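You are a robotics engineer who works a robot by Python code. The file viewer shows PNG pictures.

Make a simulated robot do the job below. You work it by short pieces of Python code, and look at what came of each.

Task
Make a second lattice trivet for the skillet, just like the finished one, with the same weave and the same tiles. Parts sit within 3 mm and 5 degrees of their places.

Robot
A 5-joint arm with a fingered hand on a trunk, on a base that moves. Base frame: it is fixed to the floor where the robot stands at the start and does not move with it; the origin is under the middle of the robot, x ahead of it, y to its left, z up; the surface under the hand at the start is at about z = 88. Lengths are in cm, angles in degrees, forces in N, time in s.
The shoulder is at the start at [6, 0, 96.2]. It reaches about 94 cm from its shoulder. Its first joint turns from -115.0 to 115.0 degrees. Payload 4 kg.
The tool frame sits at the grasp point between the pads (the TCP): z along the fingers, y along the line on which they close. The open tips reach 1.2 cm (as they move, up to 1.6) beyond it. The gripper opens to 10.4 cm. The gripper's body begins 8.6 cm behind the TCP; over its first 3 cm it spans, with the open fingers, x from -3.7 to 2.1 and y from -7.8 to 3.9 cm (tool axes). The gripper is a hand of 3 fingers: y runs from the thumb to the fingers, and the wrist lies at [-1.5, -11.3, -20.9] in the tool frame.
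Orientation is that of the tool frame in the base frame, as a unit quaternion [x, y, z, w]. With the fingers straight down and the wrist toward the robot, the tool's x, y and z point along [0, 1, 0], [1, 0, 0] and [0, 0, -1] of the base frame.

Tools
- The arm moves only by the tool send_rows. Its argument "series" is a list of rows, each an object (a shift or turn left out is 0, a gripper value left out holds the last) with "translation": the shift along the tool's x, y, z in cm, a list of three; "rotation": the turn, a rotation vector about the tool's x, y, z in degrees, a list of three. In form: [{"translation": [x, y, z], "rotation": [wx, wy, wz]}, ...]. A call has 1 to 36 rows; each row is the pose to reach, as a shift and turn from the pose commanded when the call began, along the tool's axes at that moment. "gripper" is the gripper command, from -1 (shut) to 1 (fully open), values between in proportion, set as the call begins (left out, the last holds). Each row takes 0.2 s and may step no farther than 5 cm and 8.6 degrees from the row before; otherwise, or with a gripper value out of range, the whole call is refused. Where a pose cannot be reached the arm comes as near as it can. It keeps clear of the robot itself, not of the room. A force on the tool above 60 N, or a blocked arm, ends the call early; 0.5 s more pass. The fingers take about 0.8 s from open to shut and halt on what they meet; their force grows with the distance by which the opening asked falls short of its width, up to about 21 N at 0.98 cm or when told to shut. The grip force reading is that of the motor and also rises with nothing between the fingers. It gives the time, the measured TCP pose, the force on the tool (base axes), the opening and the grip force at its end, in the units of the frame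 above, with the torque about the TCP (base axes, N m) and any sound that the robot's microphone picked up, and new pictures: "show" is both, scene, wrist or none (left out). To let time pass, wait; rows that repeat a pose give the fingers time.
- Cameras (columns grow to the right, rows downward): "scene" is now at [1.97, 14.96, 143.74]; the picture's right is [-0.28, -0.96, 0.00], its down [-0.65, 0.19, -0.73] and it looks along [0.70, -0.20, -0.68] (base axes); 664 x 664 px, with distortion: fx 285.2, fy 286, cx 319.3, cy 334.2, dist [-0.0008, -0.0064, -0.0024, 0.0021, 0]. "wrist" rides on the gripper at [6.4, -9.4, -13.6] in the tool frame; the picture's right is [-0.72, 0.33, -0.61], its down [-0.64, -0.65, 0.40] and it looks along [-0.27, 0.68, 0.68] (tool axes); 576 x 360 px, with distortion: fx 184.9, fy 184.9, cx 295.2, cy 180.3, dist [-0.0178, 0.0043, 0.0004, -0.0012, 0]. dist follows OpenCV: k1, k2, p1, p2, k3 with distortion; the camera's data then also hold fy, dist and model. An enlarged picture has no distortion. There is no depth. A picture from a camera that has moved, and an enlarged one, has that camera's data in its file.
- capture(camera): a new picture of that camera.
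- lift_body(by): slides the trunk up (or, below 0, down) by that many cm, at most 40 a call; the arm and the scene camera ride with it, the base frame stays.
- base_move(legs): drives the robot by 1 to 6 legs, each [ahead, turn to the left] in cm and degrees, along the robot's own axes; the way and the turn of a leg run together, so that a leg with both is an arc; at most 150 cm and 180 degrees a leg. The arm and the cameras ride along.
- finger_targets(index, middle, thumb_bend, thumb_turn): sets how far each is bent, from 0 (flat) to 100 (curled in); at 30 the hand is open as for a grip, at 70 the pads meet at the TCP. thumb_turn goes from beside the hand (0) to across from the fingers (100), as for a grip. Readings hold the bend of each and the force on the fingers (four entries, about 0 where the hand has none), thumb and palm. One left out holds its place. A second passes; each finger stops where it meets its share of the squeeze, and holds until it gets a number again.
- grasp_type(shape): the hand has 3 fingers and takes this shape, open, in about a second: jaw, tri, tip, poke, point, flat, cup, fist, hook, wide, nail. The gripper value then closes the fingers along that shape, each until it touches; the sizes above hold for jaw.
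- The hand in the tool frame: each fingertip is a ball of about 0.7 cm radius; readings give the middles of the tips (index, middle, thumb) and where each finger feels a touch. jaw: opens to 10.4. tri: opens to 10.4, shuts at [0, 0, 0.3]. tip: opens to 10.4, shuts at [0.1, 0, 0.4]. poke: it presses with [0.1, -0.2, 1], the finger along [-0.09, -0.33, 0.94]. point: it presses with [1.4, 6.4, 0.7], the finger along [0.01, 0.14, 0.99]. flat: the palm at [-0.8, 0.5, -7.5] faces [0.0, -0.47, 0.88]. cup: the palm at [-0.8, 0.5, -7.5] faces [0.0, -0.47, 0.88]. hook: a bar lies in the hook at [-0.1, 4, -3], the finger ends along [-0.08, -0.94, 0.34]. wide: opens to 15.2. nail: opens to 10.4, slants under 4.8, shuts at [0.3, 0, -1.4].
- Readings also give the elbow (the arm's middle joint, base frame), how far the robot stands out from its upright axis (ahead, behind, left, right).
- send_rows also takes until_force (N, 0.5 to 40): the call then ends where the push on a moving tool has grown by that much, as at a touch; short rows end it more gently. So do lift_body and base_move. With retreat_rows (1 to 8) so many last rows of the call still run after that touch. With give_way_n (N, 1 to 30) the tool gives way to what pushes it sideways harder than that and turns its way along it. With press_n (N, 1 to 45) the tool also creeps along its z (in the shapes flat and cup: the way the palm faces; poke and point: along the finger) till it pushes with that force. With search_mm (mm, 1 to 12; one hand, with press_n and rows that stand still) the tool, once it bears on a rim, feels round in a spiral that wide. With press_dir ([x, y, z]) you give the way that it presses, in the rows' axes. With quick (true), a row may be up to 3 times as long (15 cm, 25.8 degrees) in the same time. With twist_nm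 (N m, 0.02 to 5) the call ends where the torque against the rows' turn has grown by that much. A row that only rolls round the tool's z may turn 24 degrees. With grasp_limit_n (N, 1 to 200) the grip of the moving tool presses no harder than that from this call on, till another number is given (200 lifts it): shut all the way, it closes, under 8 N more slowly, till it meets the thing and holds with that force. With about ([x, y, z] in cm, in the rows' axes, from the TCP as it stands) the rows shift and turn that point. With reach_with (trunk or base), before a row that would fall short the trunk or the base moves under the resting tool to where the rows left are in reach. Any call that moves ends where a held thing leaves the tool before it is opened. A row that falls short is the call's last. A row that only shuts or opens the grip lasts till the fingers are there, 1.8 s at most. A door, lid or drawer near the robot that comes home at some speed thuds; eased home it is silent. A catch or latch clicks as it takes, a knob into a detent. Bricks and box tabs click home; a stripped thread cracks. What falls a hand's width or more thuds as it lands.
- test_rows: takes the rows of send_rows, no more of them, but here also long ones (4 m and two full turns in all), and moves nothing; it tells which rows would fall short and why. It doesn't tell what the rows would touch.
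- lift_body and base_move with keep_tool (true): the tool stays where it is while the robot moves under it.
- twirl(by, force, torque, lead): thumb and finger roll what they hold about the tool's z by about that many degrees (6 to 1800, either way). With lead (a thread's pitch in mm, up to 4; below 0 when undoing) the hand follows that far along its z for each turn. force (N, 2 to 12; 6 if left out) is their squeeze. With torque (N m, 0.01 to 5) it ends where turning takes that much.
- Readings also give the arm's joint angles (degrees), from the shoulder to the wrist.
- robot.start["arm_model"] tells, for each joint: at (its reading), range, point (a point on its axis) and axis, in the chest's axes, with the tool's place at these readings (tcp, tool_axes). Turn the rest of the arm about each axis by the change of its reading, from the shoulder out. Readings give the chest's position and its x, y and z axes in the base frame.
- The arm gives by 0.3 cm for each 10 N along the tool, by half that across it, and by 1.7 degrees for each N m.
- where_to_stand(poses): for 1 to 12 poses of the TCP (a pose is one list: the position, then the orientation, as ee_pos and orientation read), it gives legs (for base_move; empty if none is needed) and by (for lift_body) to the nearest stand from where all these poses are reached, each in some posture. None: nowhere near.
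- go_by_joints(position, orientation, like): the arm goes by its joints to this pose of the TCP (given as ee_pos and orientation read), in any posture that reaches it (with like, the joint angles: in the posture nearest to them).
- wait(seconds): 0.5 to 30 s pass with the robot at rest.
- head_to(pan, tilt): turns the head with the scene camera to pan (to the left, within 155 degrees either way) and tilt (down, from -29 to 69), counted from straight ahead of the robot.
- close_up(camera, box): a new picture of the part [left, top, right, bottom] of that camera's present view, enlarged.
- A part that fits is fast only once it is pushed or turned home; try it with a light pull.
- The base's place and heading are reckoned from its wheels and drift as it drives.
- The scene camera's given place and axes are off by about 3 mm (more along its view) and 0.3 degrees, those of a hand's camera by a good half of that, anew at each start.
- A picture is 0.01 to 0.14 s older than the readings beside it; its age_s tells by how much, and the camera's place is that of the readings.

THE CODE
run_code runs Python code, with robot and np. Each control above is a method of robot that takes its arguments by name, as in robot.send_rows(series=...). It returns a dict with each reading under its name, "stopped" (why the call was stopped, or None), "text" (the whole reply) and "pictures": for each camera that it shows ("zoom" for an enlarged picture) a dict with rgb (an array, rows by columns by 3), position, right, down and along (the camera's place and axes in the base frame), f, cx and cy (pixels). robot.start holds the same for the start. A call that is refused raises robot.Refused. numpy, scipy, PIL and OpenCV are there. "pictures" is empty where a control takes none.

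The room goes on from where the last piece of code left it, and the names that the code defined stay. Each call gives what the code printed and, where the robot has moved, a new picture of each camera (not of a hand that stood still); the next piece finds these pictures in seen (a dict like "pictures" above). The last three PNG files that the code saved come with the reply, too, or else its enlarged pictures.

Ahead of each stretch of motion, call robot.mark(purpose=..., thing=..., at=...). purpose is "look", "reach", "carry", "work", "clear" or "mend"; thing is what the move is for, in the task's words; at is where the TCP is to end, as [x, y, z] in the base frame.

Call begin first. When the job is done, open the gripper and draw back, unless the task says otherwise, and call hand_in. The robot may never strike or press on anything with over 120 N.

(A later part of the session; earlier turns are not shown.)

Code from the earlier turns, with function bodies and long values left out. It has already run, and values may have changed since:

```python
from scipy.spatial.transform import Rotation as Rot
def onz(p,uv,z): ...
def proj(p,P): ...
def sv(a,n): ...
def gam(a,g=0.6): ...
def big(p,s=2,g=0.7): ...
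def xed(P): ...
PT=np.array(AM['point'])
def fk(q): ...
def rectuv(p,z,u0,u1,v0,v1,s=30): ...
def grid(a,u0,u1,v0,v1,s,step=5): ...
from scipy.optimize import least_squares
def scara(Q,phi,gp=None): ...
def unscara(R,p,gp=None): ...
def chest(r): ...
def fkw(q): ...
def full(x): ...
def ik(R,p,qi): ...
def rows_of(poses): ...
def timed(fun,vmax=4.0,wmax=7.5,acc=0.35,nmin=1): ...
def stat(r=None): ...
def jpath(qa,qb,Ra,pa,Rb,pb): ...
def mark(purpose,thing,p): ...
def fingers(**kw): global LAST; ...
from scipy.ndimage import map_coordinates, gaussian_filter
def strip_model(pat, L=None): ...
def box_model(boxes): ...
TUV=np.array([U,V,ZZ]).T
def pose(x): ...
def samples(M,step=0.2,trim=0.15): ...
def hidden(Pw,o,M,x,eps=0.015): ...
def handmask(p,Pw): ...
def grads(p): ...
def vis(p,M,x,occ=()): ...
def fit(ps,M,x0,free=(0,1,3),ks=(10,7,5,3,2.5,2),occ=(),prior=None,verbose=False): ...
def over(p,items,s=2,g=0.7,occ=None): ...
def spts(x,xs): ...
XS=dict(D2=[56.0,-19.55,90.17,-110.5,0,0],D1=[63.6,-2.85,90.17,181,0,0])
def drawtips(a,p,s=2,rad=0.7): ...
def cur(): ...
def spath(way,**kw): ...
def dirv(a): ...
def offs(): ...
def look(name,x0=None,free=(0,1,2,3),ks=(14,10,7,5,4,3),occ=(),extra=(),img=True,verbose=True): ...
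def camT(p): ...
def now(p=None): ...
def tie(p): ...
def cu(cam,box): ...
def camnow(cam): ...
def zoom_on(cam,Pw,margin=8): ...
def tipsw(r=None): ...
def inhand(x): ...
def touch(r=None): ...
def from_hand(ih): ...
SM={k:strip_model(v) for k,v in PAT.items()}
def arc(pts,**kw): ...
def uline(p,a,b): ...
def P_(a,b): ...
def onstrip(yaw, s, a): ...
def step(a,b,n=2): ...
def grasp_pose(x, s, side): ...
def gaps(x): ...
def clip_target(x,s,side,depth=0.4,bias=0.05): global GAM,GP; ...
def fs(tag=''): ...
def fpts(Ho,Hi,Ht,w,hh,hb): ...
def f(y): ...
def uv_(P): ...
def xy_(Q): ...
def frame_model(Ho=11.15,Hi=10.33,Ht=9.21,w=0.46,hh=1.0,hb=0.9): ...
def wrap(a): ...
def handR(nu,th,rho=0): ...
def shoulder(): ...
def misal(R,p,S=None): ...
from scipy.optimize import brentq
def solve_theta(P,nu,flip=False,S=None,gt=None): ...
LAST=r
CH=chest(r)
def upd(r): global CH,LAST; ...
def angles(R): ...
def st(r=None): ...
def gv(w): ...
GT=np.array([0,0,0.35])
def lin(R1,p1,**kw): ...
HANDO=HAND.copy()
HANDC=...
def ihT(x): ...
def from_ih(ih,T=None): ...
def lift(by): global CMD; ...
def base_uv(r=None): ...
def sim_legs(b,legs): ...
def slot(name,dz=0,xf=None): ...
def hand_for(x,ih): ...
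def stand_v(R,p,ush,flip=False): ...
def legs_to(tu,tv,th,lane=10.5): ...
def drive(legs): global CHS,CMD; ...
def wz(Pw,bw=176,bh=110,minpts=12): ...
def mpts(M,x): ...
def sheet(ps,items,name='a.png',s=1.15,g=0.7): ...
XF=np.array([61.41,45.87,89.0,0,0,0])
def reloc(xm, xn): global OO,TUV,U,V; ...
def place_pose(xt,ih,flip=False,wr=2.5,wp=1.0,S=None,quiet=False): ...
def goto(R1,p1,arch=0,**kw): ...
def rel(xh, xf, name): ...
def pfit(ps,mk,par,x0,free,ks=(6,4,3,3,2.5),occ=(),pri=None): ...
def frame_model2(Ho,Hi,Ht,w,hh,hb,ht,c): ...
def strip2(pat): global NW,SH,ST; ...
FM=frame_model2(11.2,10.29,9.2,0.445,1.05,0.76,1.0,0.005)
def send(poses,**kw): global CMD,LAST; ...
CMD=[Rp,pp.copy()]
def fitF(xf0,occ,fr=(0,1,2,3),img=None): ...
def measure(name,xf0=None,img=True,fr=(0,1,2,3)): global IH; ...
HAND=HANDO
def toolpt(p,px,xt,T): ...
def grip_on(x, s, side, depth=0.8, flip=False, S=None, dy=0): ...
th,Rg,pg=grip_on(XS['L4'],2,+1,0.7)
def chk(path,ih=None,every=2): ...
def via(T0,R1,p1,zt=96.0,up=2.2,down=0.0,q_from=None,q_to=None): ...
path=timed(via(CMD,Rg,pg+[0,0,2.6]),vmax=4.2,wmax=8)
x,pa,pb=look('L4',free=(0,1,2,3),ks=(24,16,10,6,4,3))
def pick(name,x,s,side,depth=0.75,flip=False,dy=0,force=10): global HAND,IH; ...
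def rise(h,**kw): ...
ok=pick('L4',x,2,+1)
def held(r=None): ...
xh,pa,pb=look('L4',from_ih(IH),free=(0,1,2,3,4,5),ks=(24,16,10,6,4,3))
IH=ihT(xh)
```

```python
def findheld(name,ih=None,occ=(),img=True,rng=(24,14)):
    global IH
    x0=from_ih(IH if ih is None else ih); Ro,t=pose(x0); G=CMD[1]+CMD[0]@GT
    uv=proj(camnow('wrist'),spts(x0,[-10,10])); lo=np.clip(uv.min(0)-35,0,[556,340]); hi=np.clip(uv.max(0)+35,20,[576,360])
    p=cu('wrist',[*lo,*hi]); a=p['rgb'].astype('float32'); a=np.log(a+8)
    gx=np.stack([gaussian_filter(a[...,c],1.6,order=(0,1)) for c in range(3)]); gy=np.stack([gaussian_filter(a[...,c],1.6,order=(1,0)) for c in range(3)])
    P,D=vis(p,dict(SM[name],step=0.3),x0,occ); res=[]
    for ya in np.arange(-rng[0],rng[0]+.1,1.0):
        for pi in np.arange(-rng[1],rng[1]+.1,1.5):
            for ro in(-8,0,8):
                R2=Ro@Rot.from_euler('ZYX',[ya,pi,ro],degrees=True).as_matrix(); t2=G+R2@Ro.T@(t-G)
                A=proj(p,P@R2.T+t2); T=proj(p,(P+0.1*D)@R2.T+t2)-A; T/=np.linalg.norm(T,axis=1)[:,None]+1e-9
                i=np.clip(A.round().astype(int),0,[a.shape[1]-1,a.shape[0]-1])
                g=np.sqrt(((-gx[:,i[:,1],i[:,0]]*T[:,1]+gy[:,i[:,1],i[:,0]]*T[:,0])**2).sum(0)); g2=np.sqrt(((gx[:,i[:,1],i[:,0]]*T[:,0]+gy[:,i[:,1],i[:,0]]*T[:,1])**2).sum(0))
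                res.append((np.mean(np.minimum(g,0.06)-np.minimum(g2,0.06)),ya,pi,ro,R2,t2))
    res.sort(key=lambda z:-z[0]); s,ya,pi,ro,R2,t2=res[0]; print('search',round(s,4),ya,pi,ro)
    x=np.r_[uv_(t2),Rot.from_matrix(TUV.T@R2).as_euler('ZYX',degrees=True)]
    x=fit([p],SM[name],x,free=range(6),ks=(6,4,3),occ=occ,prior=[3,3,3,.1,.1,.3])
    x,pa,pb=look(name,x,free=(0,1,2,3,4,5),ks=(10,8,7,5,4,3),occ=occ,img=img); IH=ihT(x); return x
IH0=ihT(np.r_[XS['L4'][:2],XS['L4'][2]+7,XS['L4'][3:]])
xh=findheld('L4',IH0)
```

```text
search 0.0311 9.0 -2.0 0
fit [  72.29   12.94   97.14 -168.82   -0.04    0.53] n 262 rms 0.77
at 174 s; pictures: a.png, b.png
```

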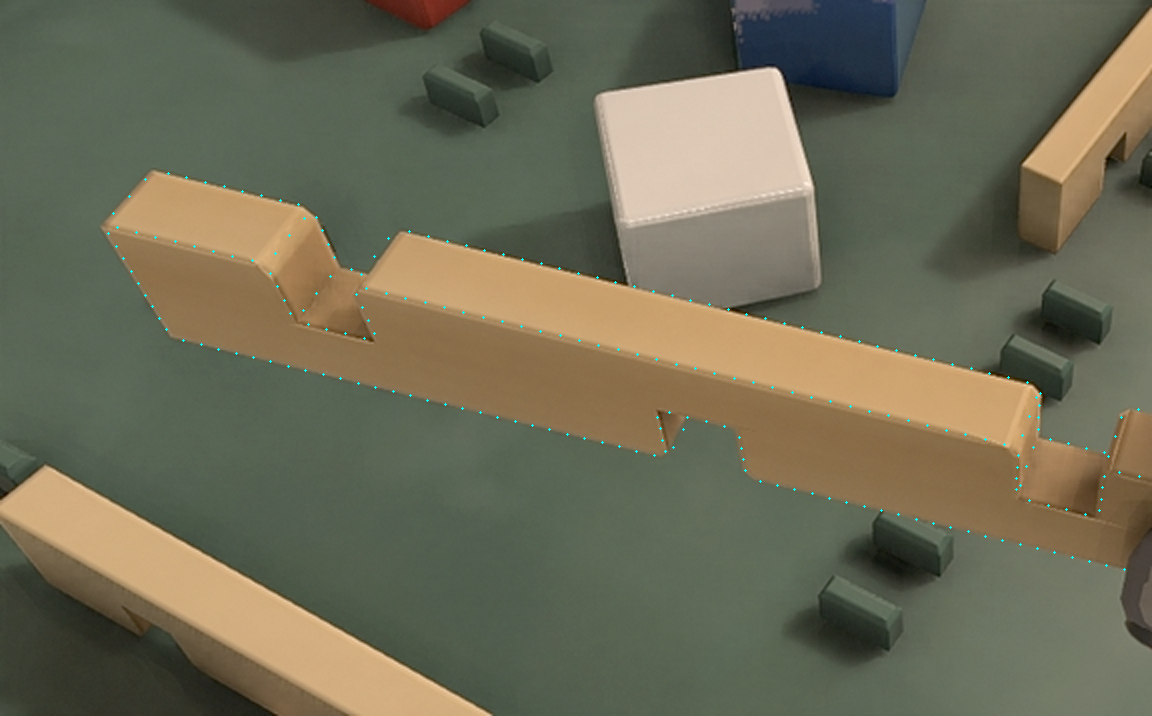

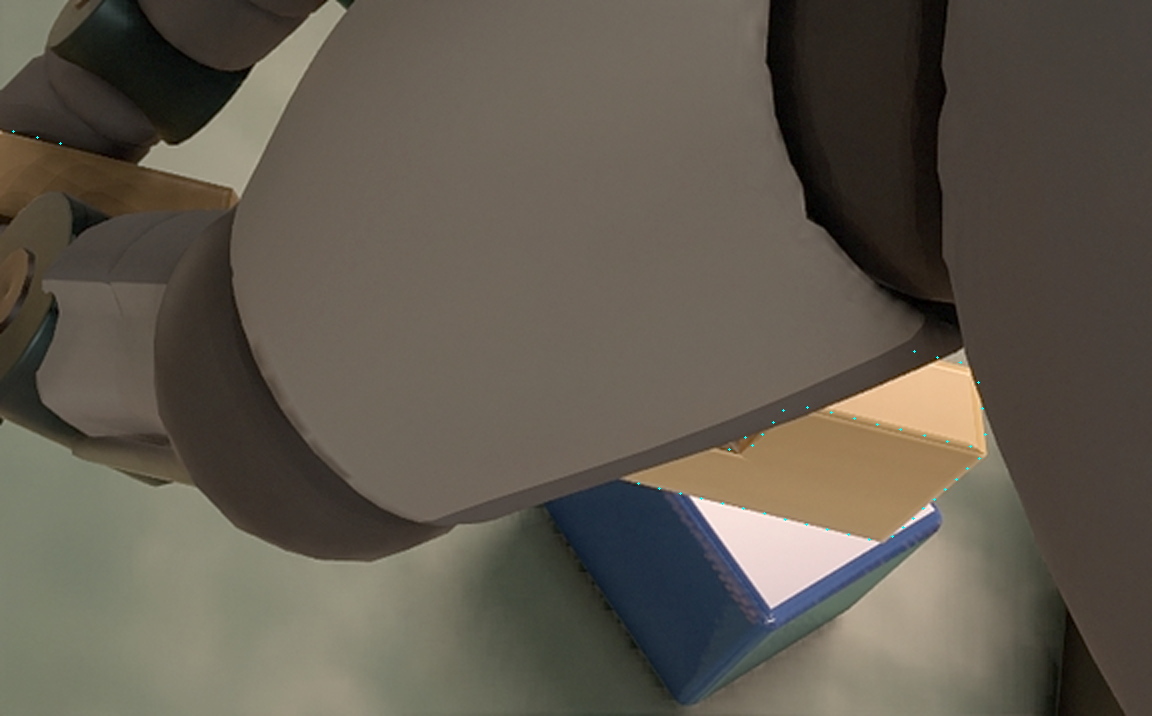

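```python
print([l for l in LAST['text'].split('\n') if 'stands' in l])
def ih_pred(name,s,side,th,chi,depth=0.7,roll=0):
    x=np.array([60,40,90,0,0,0.]); Ro,t=pose(x); P=t+Ro@np.array([s,0,-depth]); R=handR(90*side-chi,th,roll); p=P-R@GT
    return R.T@Ro,R.T@(t-p)
def with_sh(ush,vsh,z,h=0):
    A=TUV@Rot.from_euler('z',h,degrees=True).as_matrix(); S=xy_([ush,vsh,z]); return (A,S-A@PT[1])
for th in(-34,-36,-38,-40):
  for s_ in(-1.6,1.6):
    R,p=hand_for(slot('L4'),ih_pred('L4',s_,-1,th,9.5)); print(th,s_,'v_sh %.1f'%stand_v(R,p,24), end=' | ')
print()
def setdown_pose(c,ih,flip,S=None,y0=0):
    f=lambda ya: wrap(misal(*hand_for([c[0],c[1],c[2],ya,0,0],ih),S)-180*flip)
    ya=brentq(f,y0-40,y0+40); x=np.array([c[0],c[1],c[2],ya,0,0]); return x,hand_for(x,ih)
CHk=CH
for vsh in(104,106,108):
  for z in(122,126):
    CH=with_sh(24,vsh,z); xs,(R,p)=setdown_pose([52.5,66.3,90.0],IH,True,y0=10); print(vsh,z,xs[3].round(1),angles(R),ik(R,p,[52,90,0,40,0,100,-135]),ik(R,p+[0,0,7],[52,90,0,40,0,100,-135]))
CH=CHk
ps=robot.capture(camera='scene')['pictures']['scene']; pz=zoom_on('scene',xy_(np.array([[45,55,88],[45,80,88],[70,55,88],[70,80,88]])))
sv(grid(gam(rectuv(pz,88.25,44,72,53,81,30)),44,72,53,81,30,2),'a.png')
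```

```text
['stands out: [56.9, 28.6, 32.6, 65.2]']
-34 -1.6 v_sh 103.6 | -34 1.6 v_sh 109.8 | -36 -1.6 v_sh 99.9 | -36 1.6 v_sh 105.8 | -38 -1.6 v_sh 96.7 | -38 1.6 v_sh 102.3 | -40 -1.6 v_sh 93.9 | -40 1.6 v_sh 99.3 | 
104 122 19.1 [ 99.64 -30.26   0.53] (array([  46.3 ,   76.12,    0.  ,   53.03,    0.  ,   96.79, -135.48]), np.float64(0.0022371883509006932)) (array([  46.3 ,   67.21,    0.  ,   58.52,    0.  ,  100.21, -135.48]), np.float64(0.002237188350907129))
104 126 19.1 [ 99.64 -30.26   0.53] (array([  46.3 ,   82.13,    0.  ,   47.85,    0.  ,   95.96, -135.48]), np.float64(0.0022371883509018494)) (array([  46.3 ,   72.09,    0.  ,   55.86,    0.  ,   97.99, -135.48]), np.float64(0.002237188350905416))
106 122 17.4 [ 98.01 -30.26   0.53] (array([  47.93,   80.04,    0.  ,   44.77,    0.  ,  101.14, -135.48]), np.float64(0.0022382255894754684)) (array([  47.93,   70.77,    0.  ,   51.25,    0.  ,  103.93, -135.48]), np.float64(0.0022382255894793524))
106 126 17.4 [ 98.01 -30.26   0.53] (array([  47.93,   86.68,    0.  ,   38.21,    0.  ,  101.06, -135.48]), np.float64(0.002238225589484545)) (array([  47.93,   75.78,    0.  ,   48.16,    0.  ,  102.01, -135.48]), np.float64(0.0022382255894732683))
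108 122 15.9 [ 96.48 -30.26   0.53] (array([  49.47,   85.57,    0.  ,   33.36,    0.  ,  107.02, -135.48]), np.float64(0.002239030219406966)) (array([  49.47,   75.25,    0.  ,   42.16,    0.  ,  108.53, -135.48]), np.float64(0.0022390302194064595))
108 126 15.9 [ 96.48 -30.26   0.53] (array([  49.47,   95.19,    0.  ,   20.81,    0.  ,  109.94, -135.48]), np.float64(0.002239030219413271)) (array([  49.47,   80.66,    0.  ,   38.14,    0.  ,  107.15, -135.48]), np.float64(0.0022390302194064066))
at 174 s; pictures: a.png
```

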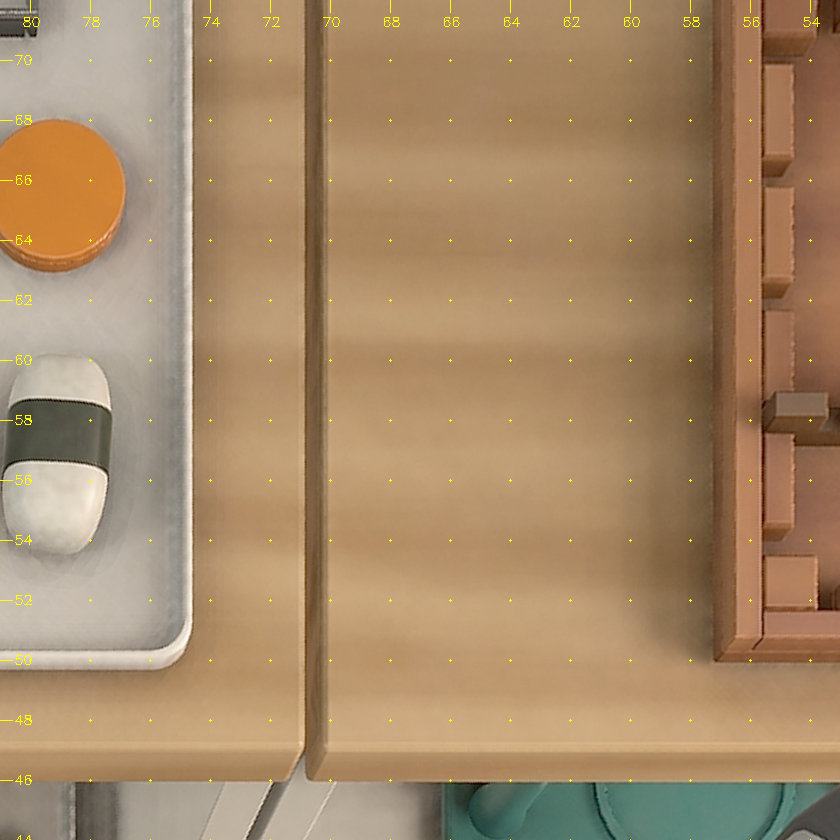

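```python
def carry_over(T,CHf):
    # a pose planned for the chest CHf, seen from the chest as it stands now
    A=CH[0]@CHf[0].T; return A@T[0],A@(T[1]-CHf[1])+CH[1]
CHf=with_sh(24,104,shoulder()[2]); CHk=CH; CH=CHf
xs,(R,p)=setdown_pose([55,65,90.0],IH,True,y0=10); qs,e=ik(R,p,[52,90,0,40,0,100,-135]); print(xs,qs,e); CH=CHk
Rc_,pc_=carry_over((R,p+[0,0,7.5]),CHf)
path=timed(via(CMD,Rc_,pc_,zt=103,up=0,q_to=qs),vmax=4.2,wmax=8.2); chk(path,IH)
```

```text
[55.  65.  90.  20.1  0.   0. ] [  45.25   90.69    0.     30.07    0.    105.19 -135.48] 0.0022387199246232444
0 [70.3 12.6 97.5] [-88. -30.   0.] low 96.4(0) [53. 68. 62.  3. 44.] e0.00 ends [[82.3, 15.0, 95.8], [62.3, 11.0, 95.9]]
2 [ 69.5  14.  101.1] [-81. -23.   1.] low 100.0(0) [53. 63. 64. 11. 35.] e0.00 ends [[80.9, 17.8, 97.9], [61.7, 11.5, 100.6]]
4 [ 68.1  16.4 102.6] [-70. -12.   4.] low 101.3(0) [52. 60. 64. 22. 21.] e0.00 ends [[77.6, 22.3, 97.4], [60.9, 12.3, 103.5]]
6 [ 66.4  18.7 103. ] [-58.  -3.  10.] low 101.5(0) [52. 59. 63. 32.  7.] e0.00 ends [[73.3, 26.7, 96.5], [60.6, 13.1, 105.0]]
8 [ 64.5  20.9 103. ] [-46.   3.  17.] low 101.3(0) [51. 58. 61. 40. -7.] e0.00 ends [[68.3, 30.4, 96.0], [60.5, 14.1, 105.5]]
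10 [ 62.6  23.  103. ] [-33.   5.  25.] low 101.1(0) [ 50.  59.  60.  49. -21.] e0.00 ends [[63.1, 33.4, 96.3], [60.8, 15.3, 105.5]]
12 [ 60.8  24.9 103. ] [-18.   4.  32.] low 100.9(0) [ 50.  59.  58.  56. -35.] e0.00 ends [[57.9, 35.4, 97.2], [61.2, 16.8, 105.0]]
14 [ 59.2  26.5 103. ] [-0. -1. 38.] low 100.7(0) [ 49.  60.  57.  64. -49.] e0.00 ends [[53.2, 36.4, 98.5], [61.7, 18.7, 104.1]]
16 [ 57.8  28.  103. ] [ 20. -10.  41.] low 100.7(0) [ 48.  62.  56.  71. -63.] e0.00 ends [[49.2, 36.4, 100.0], [62.2, 21.0, 103.1]]
18 [ 56.6  29.4 103. ] [ 40. -20.  39.] low 100.7(0) [ 48.  63.  54.  78. -77.] e0.00 ends [[46.1, 35.7, 101.3], [62.6, 23.8, 102.0]]
20 [ 55.6  30.7 103. ] [ 59. -28.  33.] low 100.9(0) [ 47.  65.  53.  86. -91.] e0.00 ends [[43.8, 34.5, 102.3], [62.8, 26.9, 101.2]]
22 [ 54.9  32.  102.9] [ 74. -32.  24.] low 101.0(0) [  47.   66.   51.   93. -105.] e0.00 ends [[42.6, 33.1, 102.7], [62.7, 30.3, 100.6]]
24 [ 54.4  33.4 102.1] [ 87. -33.  14.] low 100.6(0) [  46.   69.   49.   99. -119.] e0.00 ends [[42.1, 31.9, 101.7], [62.3, 33.8, 99.9]]
26 [54.  34.8 99.8] [ 97. -31.   3.] low 98.6(0) [  45.   74.   46.  104. -132.] e0.00 ends [[42.3, 31.2, 98.5], [61.8, 37.0, 98.0]]
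28 [54.  35.1 97.1] [100. -30.   1.] low 96.0(0) [  45.   78.   43.  105. -135.] e0.00 ends [[42.4, 31.2, 95.5], [61.7, 37.8, 95.5]]
rows 29 worst ik 0.00
at 174 s; pictures: none, as the robot has not moved
```

```python
def legs_to(tu,tv,th,lane=11.5,hl=None):
    b=base_uv(); hl=(90 if tv>b[1] else -90) if hl is None else hl
    def mk(y): return [[y[0],hl-b[2]],[y[1],0],[y[2],th-hl]]
    def f(y):
        T=sim_legs(b,mk(y)); return [T[60,0]-lane,T[-1,0]-tu,T[-1,1]-tv]
    s=least_squares(f,[-5,50,5]); return np.round(mk(s.x),2).tolist()
r=send(path); st()
xh=findheld('L4',img=False)
legs=legs_to(18.0,104,0,hl=-90); print(legs)
```

```text
t 179.7 pinch [53.64 35.21 96.86] [ 99.31 -30.27   0.51] cmd [53.82 35.11 96.8 ] [ 99.51 -30.26   0.53] F [ 0.15 -0.17 -0.8 ] q [  45.3   77.2   44.4  104.4 -135.2] chest z 126.07
   w 0.17 gf 10.2 bend [68.0, 100.0, 69.0, 100.0] ff [10.6, 0.0, 0.0, 0.0, 10.6, 0.0] tips [[0.16, 0.76, 0.47], [-0.84, -0.17, -5.91], [0.13, -0.91, 0.28]] touch [[0.29, 0.38, 0.37], None, [0.13, -0.38, 0.31]] 
search 0.0318 -7.0 -0.5 0
fit [51.88 34.69 97.51 11.67 -0.07 -3.62] n 291 rms 0.86
[[-6.89, -88.81], [-31.84, 0.0], [10.21, 90.0]]
at 180 s; pictures: scene, wrist, 405_zoom.png, 406_zoom.png, 407_zoom.png
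```

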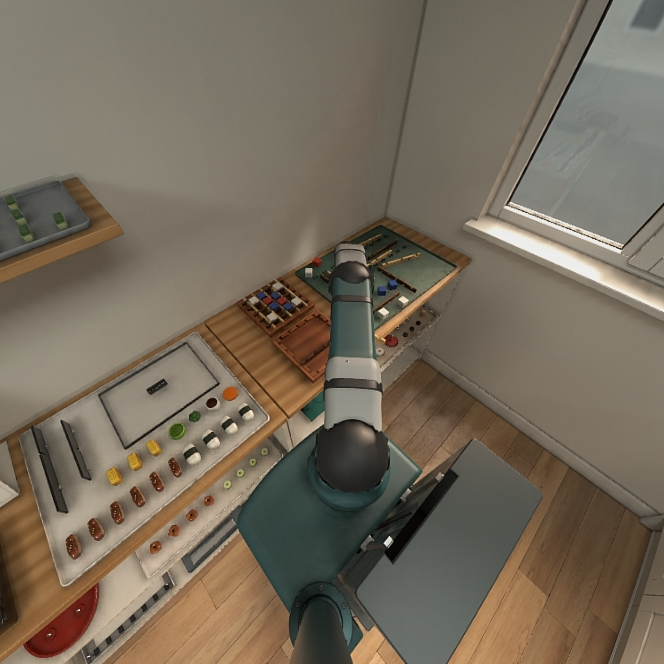

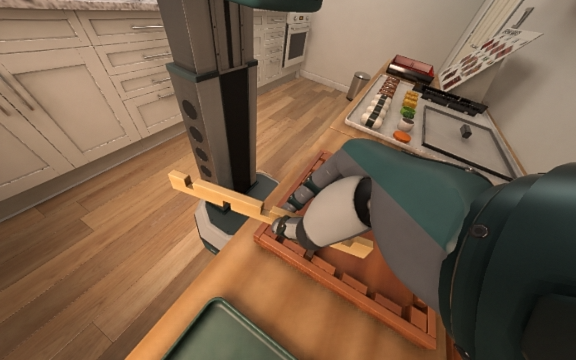

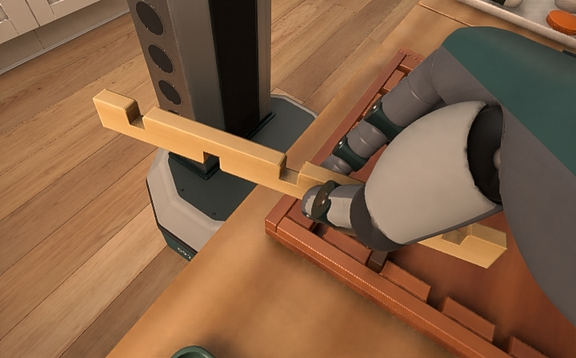

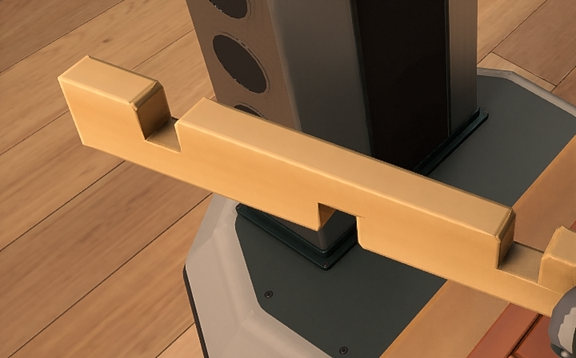

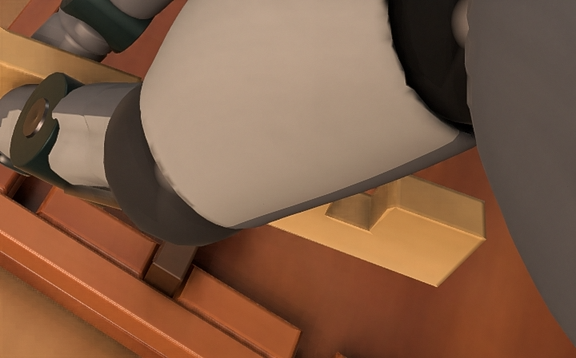

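```python
r=drive(legs); st()
xh=findheld('L4',img=False)
pw=tie(robot.capture(camera='wrist')['pictures']['wrist']); sv(over(pw,[(FM,XF),(SM['L4'],xh)]),'a.png')
ps=r['pictures']['scene']; pz=zoom_on('scene',xy_(np.array([[45,30,88],[45,80,88],[98,30,88],[98,80,88]]))); sv(over(pz,[(FM,XF+[0,0,.25,0,0,0])]),'b.png')
```

```text
drive None 189.3 [44.89, 94.56, -13.6] [ 17.53 103.29   2.07] 
t 189.3 pinch [57.54 66.47 96.97] [102.76 -30.15   0.52] cmd [57.65 66.4  96.93] [102.76 -30.26   0.53] F [-0.25  0.14 -0.3 ] q [  45.3   77.3   44.   104.6 -135.5] chest z 126.2
   w 0.15 gf 10.0 bend [68.0, 100.0, 69.0, 100.0] ff [10.0, 0.2, 0.1, 0.0, 9.9, 0.1] tips [[0.3, 0.76, 0.4], [-0.84, -0.17, -5.91], [0.13, -0.91, 0.28]] touch [[0.15, 0.22, 0.39], None, [0.07, -0.48, 0.25]] 
search 0.0259 0.0 -0.5 0
fit [55.79 65.84 97.66 15.21 -0.29 -3.54] n 292 rms 0.85
at 189 s; pictures: scene, wrist, a.png, b.png
```

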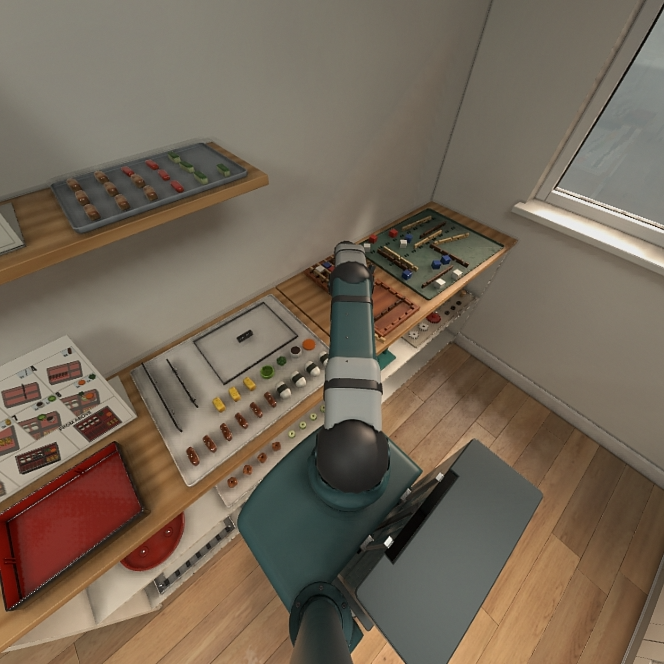

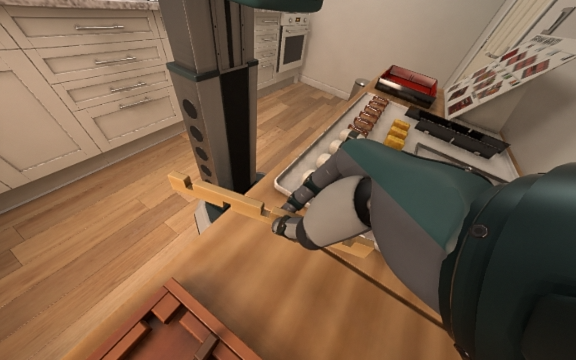

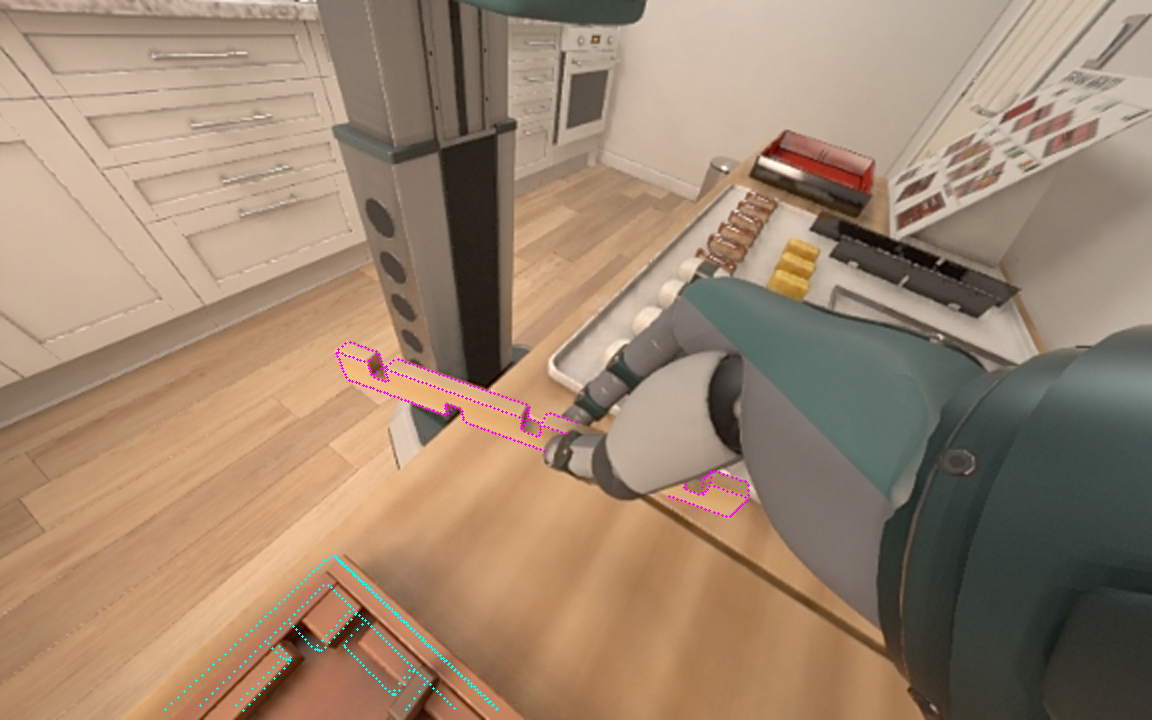

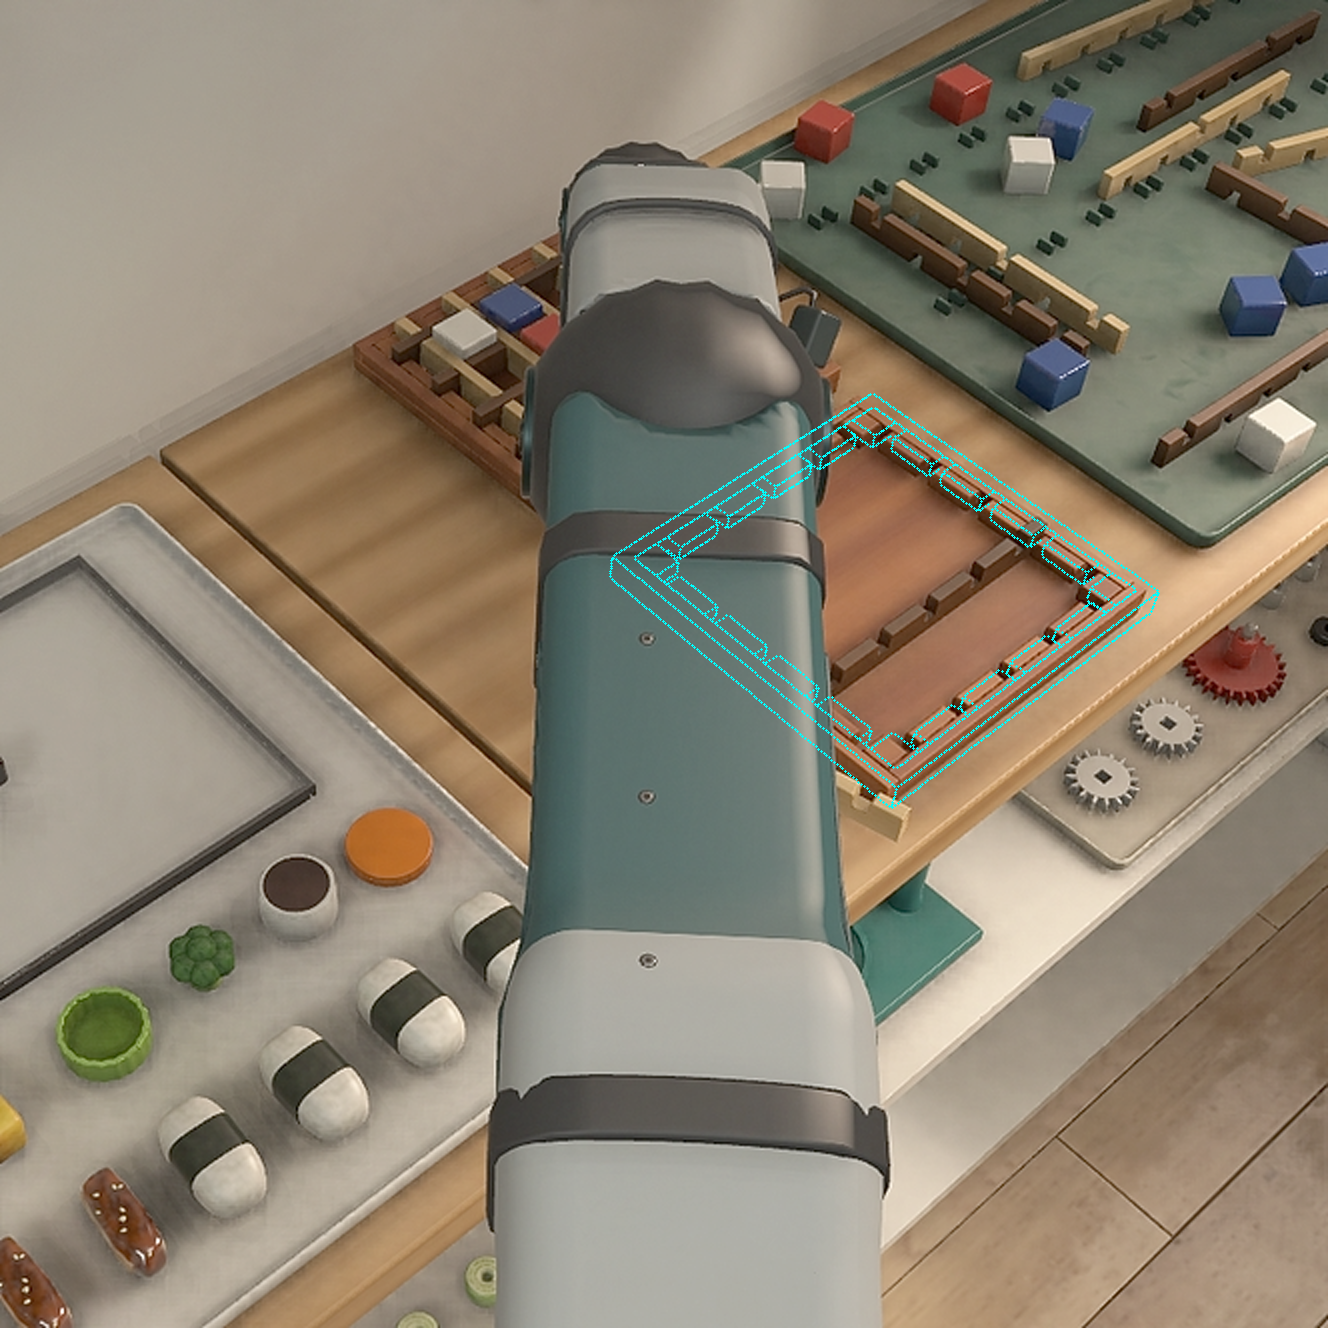

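```python
pw['cam']='wrist'
x1=fit([pw],FM,XF+[0.5,0.3,0,0,0,0],free=(0,1),ks=(10,7,5,3),occ=[(SM['D2'],slot('D2'))])
xf,pz=fitF(x1,[],fr=(0,1,2,3)); reloc(xf,XF); print(base_uv(),uv_(shoulder()))
xs,(R,p)=setdown_pose([55.3,65.2,90.0],IH,True,y0=10); print(xs,angles(R),ik(R,p,LAST['joint angles']))
sheet(pz,[(FM,np.r_[XF[:2],xf[2],0,0,0])])
```

```text
fit [61.52 46.24 88.07  0.65  0.    0.  ] n 333 rms 0.97
[ 18.07 103.42   1.41] [ 24.07 103.57 126.21]
[55.3  65.2  90.   15.19  0.    0.  ] [102.74 -30.7   -2.99] (array([  46.04,   98.97,    0.  ,   15.02,    0.  ,  115.  , -137.62]), np.float64(0.06487910584276312))
at 189 s; pictures: a.png
```

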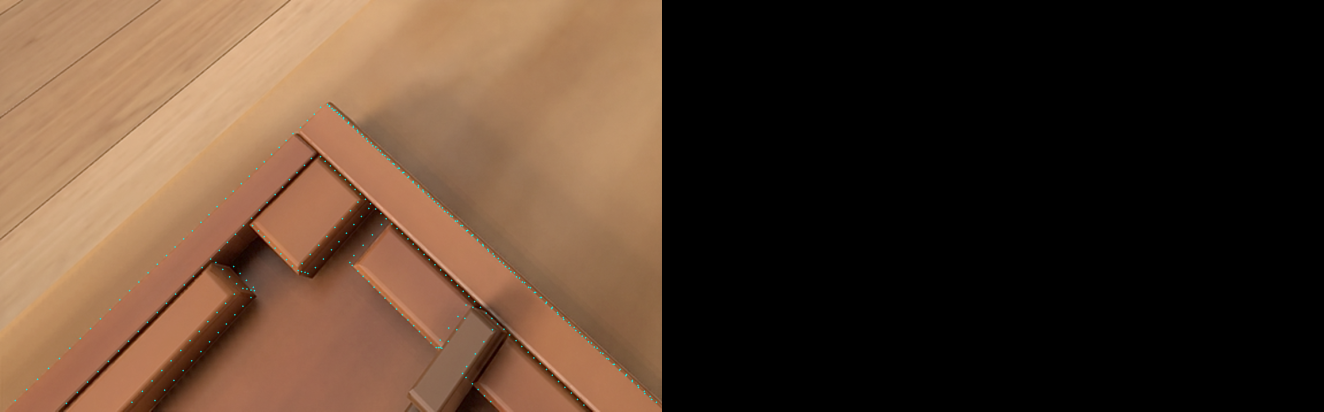

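```python
xs,(R,p)=setdown_pose([54.0,66.0,90.0],IH,True,y0=10); print(xs,angles(R),ik(R,p-[0,0,0.8],LAST['joint angles']))
mark('carry','light strip',p)
r=send(lin(R,p+[0,0,1.0],vmax=2.5,acc=0.4)); st()
r=send([(R,p+[0,0,dz]) for dz in(0.6,0.3,0.1,-0.1,-0.3,-0.5,-0.7)],until_force=2); st()
xh=findheld('L4')
```

```text
[54.   66.   90.   14.77  0.    0.  ] [102.33 -30.7   -2.99] (array([  46.45,   91.09,    0.  ,   32.42,    0.  ,  105.62, -137.61]), np.float64(0.0022558305410218834))
t 191.0 pinch [55.71 66.7  90.39] [102.29 -30.47  -2.73] cmd [55.86 66.59 90.27] [102.33 -30.7   -2.99] F [-0.03  0.1   0.3 ] q [  46.5   86.4   38.6  103.9 -137.6] chest z 126.2
   w 0.15 gf 10.0 bend [68.0, 100.0, 69.0, 100.0] ff [10.0, 0.0, 0.0, 0.1, 10.1, 0.2] tips [[0.3, 0.76, 0.4], [-0.84, -0.17, -5.91], [0.13, -0.91, 0.28]] touch [[0.14, 0.25, 0.39], None, [0.15, -0.51, 0.36]] 
STOPPED stopped in row 7: the force on the tool changed by as much as was asked; the commanded pos
t 192.8 pinch [55.78 66.63 89.03] [102.25 -30.7   -2.83] cmd [55.86 66.59 88.77] [102.33 -30.7   -2.99] F [ 0.32 -0.43  0.2 ] q [  46.4   88.7   35.9  104.3 -137.6] chest z 126.2
   w 0.16 gf 10.2 bend [68.0, 100.0, 69.0, 100.0] ff [10.5, 0.0, 0.1, 0.0, 10.5, 0.0] tips [[0.3, 0.76, 0.4], [-0.84, -0.17, -5.91], [0.13, -0.91, 0.28]] touch [[0.24, 0.26, 0.37], None, [0.14, -0.46, 0.25]] 
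search 0.0316 0.0 -0.5 0
fit [54.01 65.99 89.49 15.01  0.15  0.56] n 290 rms 0.77
at 193 s; pictures: scene, wrist, a.png, b.png
```

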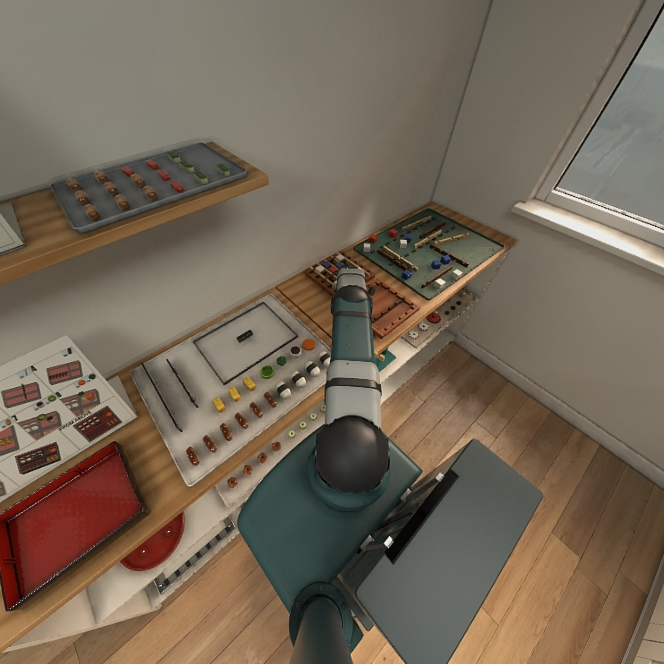

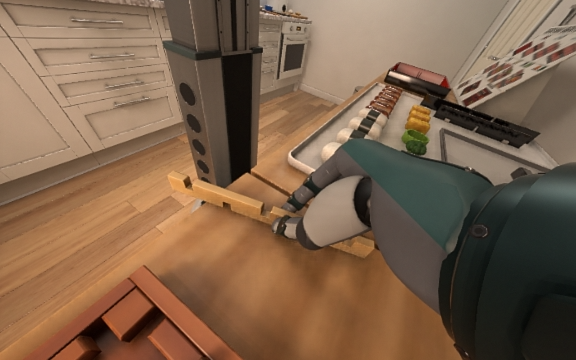

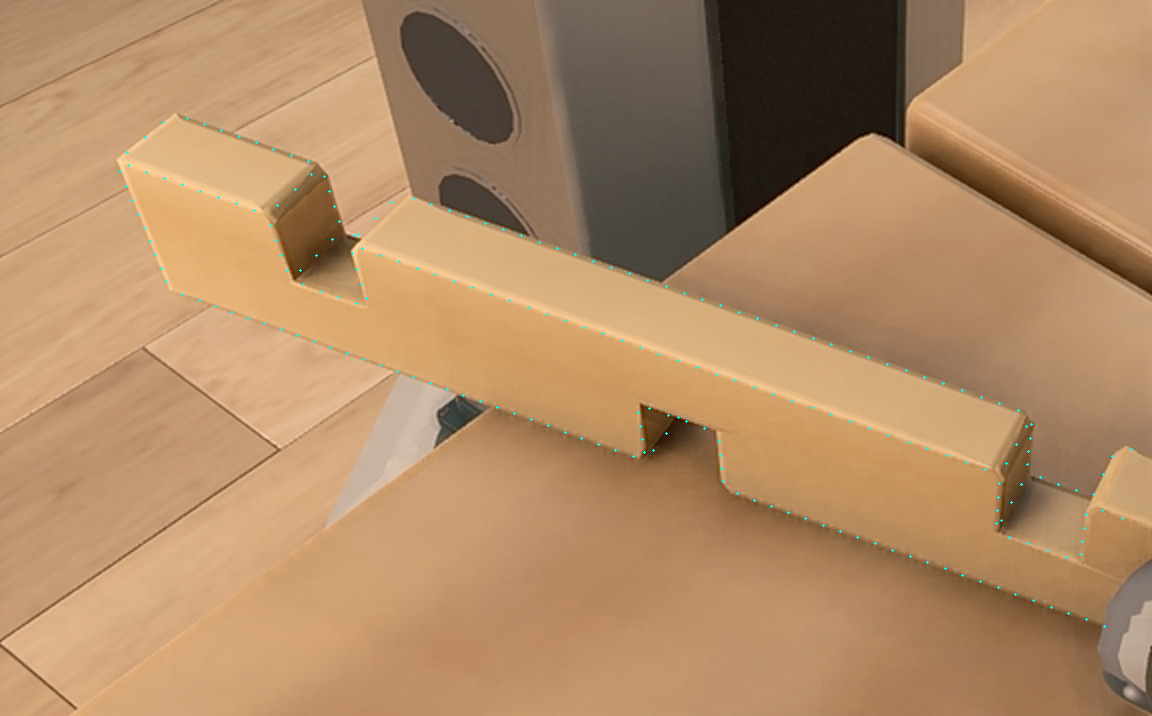

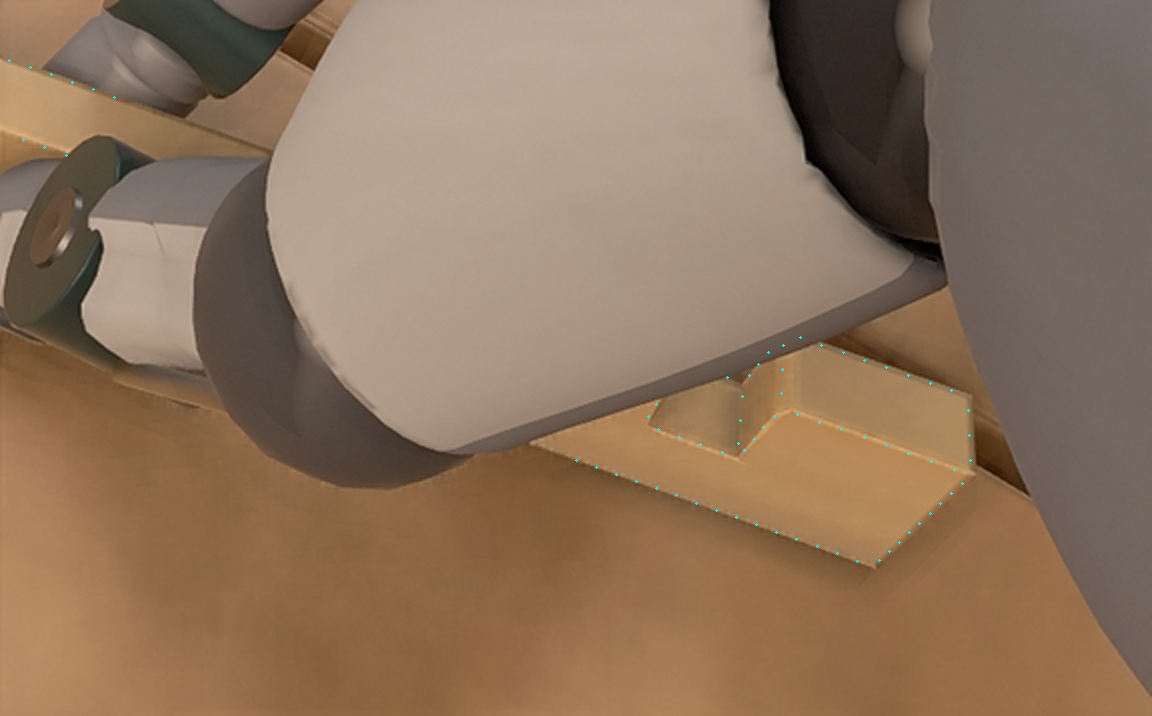

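```python
q=cu('wrist',[20,250,196,360]); sv(big(q,2),'a.png')
best=[]
for z in(87.8,88.2,88.6,89.0):
    c0=xy_([XF[0]-11.2,XF[1]+11.2,90.05]); c=uv_(onz(q,proj(camnow('wrist'),[c0])*0+[( (140-20)*576/176,(265-250)*360/110)],z+1.05))[0]
    x=fit([q],FM,[c[0]+11.2,c[1]-11.2,z,0,0,0],free=(0,1,3),ks=(14,10,7),occ=[(SM['D2'],slot('D2'))]); x=fit([q],FM,x,free=(0,1,2,3),ks=(7,5,4,3),occ=[(SM['D2'],slot('D2',0,x))],verbose=True); best.append(x)
sv(over(q,[(FM,best[1])]),'b.png')
```

```text
fit [61.38 45.88 87.91 -0.06  0.    0.  ] n 188 rms 1.00
fit [61.81 45.94 88.59 -0.09  0.    0.  ] n 156 rms 1.03
fit [61.82 45.94 88.59 -0.09  0.    0.  ] n 156 rms 1.00
fit [61.82 45.94 88.6  -0.08  0.    0.  ] n 156 rms 0.97
at 193 s; pictures: a.png, b.png
```

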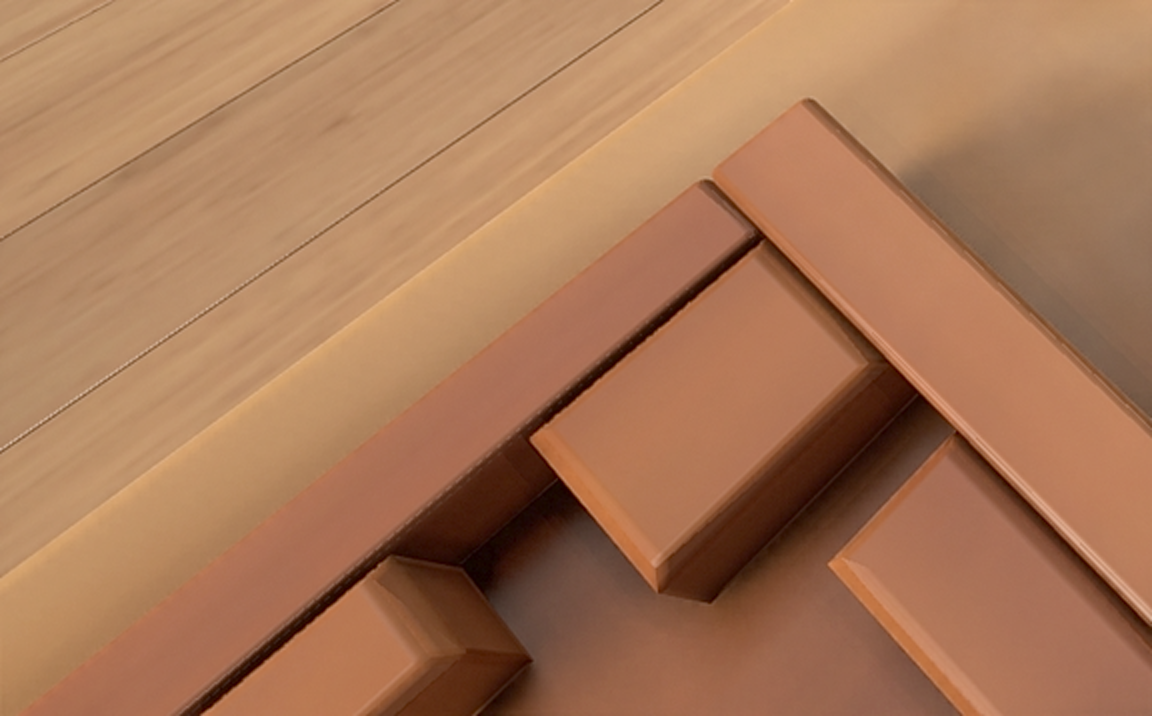

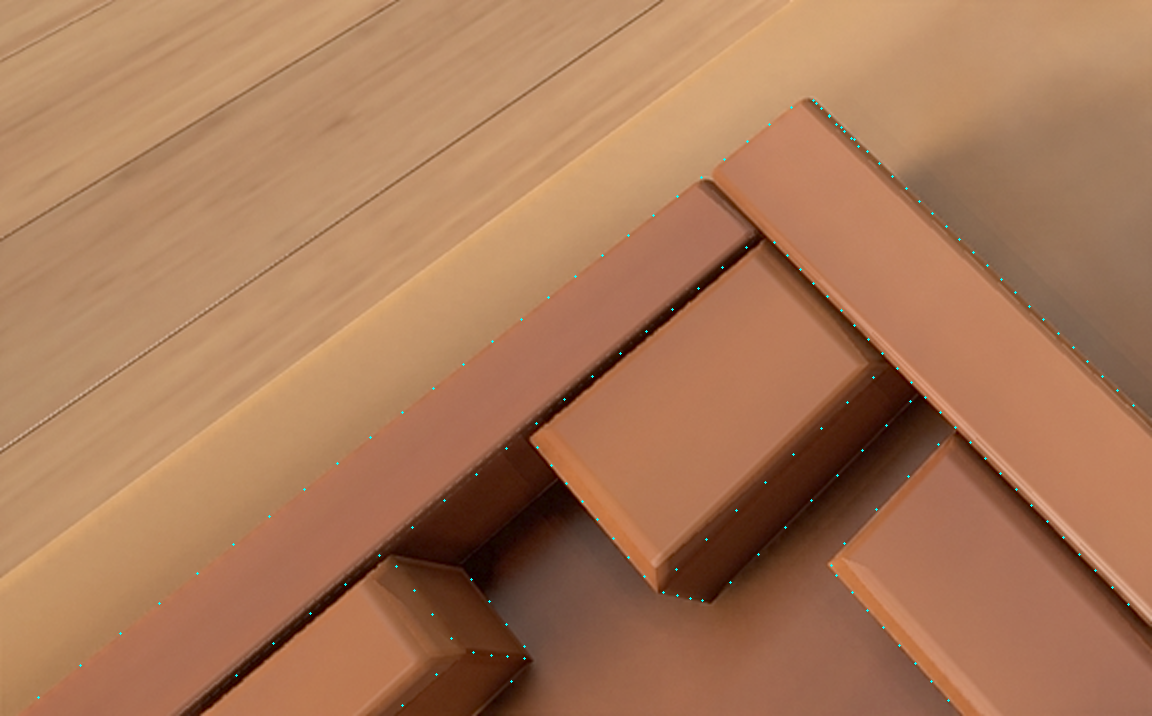

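```python
CMD[1]=CMD[1]+[0,0,0.14]; xs=from_ih(IH)*[1,1,1,1,0,0]
def solve_nu(P,th,nu0,flip=False,S=None):
    f=lambda nu: wrap(misal(handR(nu,th),P-handR(nu,th)@GT,S)-180*flip)
    nu=brentq(f,nu0-40,nu0+40); R=handR(nu,th); return nu,R,P-R@GT
mark('clear','light strip',CMD[1]+[0,0,5])
r=send([CMD,CMD],gripper=gv(2.5)); st(); HAND=HANDO
x,pa,pb=look('L4',xs,free=(0,1,2,3,5),img=True)
Ro,t=pose(x); P=t+Ro@np.array([1.7,0,-0.7]); nu,Rg,pg=solve_nu(P,-35,x[3]-90); print('nu',nu,'strip normal',x[3]-90)
path=timed(via(CMD,Rg,pg+[0,0,2.9],zt=96.5,up=2.8,q_to=[46,60,0,100,0,-20,50]),vmax=4.2,wmax=8.3); chk(path)
```

```text
t 194.3 pinch [55.78 66.63 89.02] [102.25 -30.7   -2.83] cmd [55.86 66.59 88.91] [102.33 -30.7   -2.99] F [ 0.05 -0.07  0.51] q [  46.4   88.7   35.9  104.3 -137.5] chest z 126.2
   w 2.46 gf 0.0 bend [59.0, 95.0, 61.0, 100.0] ff [0.0, 0.1, 0.1, 0.0, 0.1, 0.0] tips [[-0.01, 2.06, 0.38], [-0.82, -0.37, -5.03], [0.06, -2.05, 0.3]] touch None 
fit [54.01 65.97 89.65 14.92  0.    1.12] n 245 rms 0.80
nu -91.41873231403022 strip normal -75.07742997922266
0 [56.  66.6 89.9] [102. -31.  -3.] low 88.7(1) [  46.   89.   35.  105. -138.] e0.00 
2 [55.9 66.3 94.5] [ 99. -32.   1.] low 93.4(0) [  47.   79.   47.  101. -132.] e0.00 
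4 [55.5 65.5 96.2] [ 88. -35.  13.] low 94.7(0) [  47.   72.   56.   92. -119.] e0.00 
6 [55.2 65.1 96.5] [ 76. -34.  24.] low 94.6(0) [  48.   67.   63.   82. -105.] e0.00 
8 [54.9 64.9 96.5] [ 61. -30.  33.] low 94.4(0) [ 49.  63.  70.  72. -91.] e0.00 
10 [54.7 64.9 96.5] [ 43. -22.  39.] low 94.2(0) [ 49.  58.  77.  62. -77.] e0.00 
12 [54.7 65.  96.5] [ 22. -12.  41.] low 94.2(0) [ 50.  54.  84.  52. -63.] e0.00 
14 [54.8 65.2 96.5] [ 2. -3. 39.] low 94.2(0) [ 51.  50.  90.  42. -50.] e0.00 
16 [55.  65.3 96.5] [-16.   3.  34.] low 94.3(0) [ 51.  47.  97.  32. -36.] e0.00 
18 [55.4 65.5 96.5] [-31.   5.  26.] low 94.5(0) [ 52.  44. 104.  21. -22.] e0.00 
20 [55.7 65.6 96.5] [-44.   3.  18.] low 94.7(0) [ 53.  41. 110.  10.  -9.] e0.00 
22 [56.  65.7 96.5] [-56.  -2.  11.] low 95.0(0) [ 53.  39. 117.  -2.   5.] e0.00 
24 [56.2 65.8 96.3] [-68. -10.   5.] low 95.0(0) [ 54.  39. 122. -15.  19.] e0.00 
26 [56.  66.  95.7] [-79. -21.   1.] low 94.6(0) [ 55.  41. 128. -29.  33.] e0.00 
28 [55.6 66.3 94.2] [-89. -32.  -0.] low 93.1(0) [ 55.  47. 131. -45.  46.] e0.00 
30 [55.4 66.4 92.1] [-91. -35.  -0.] low 91.1(0) [ 56.  52. 130. -51.  49.] e0.00 
rows 31 worst ik 0.00
at 194 s; pictures: scene, wrist, a.png, b.png
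```

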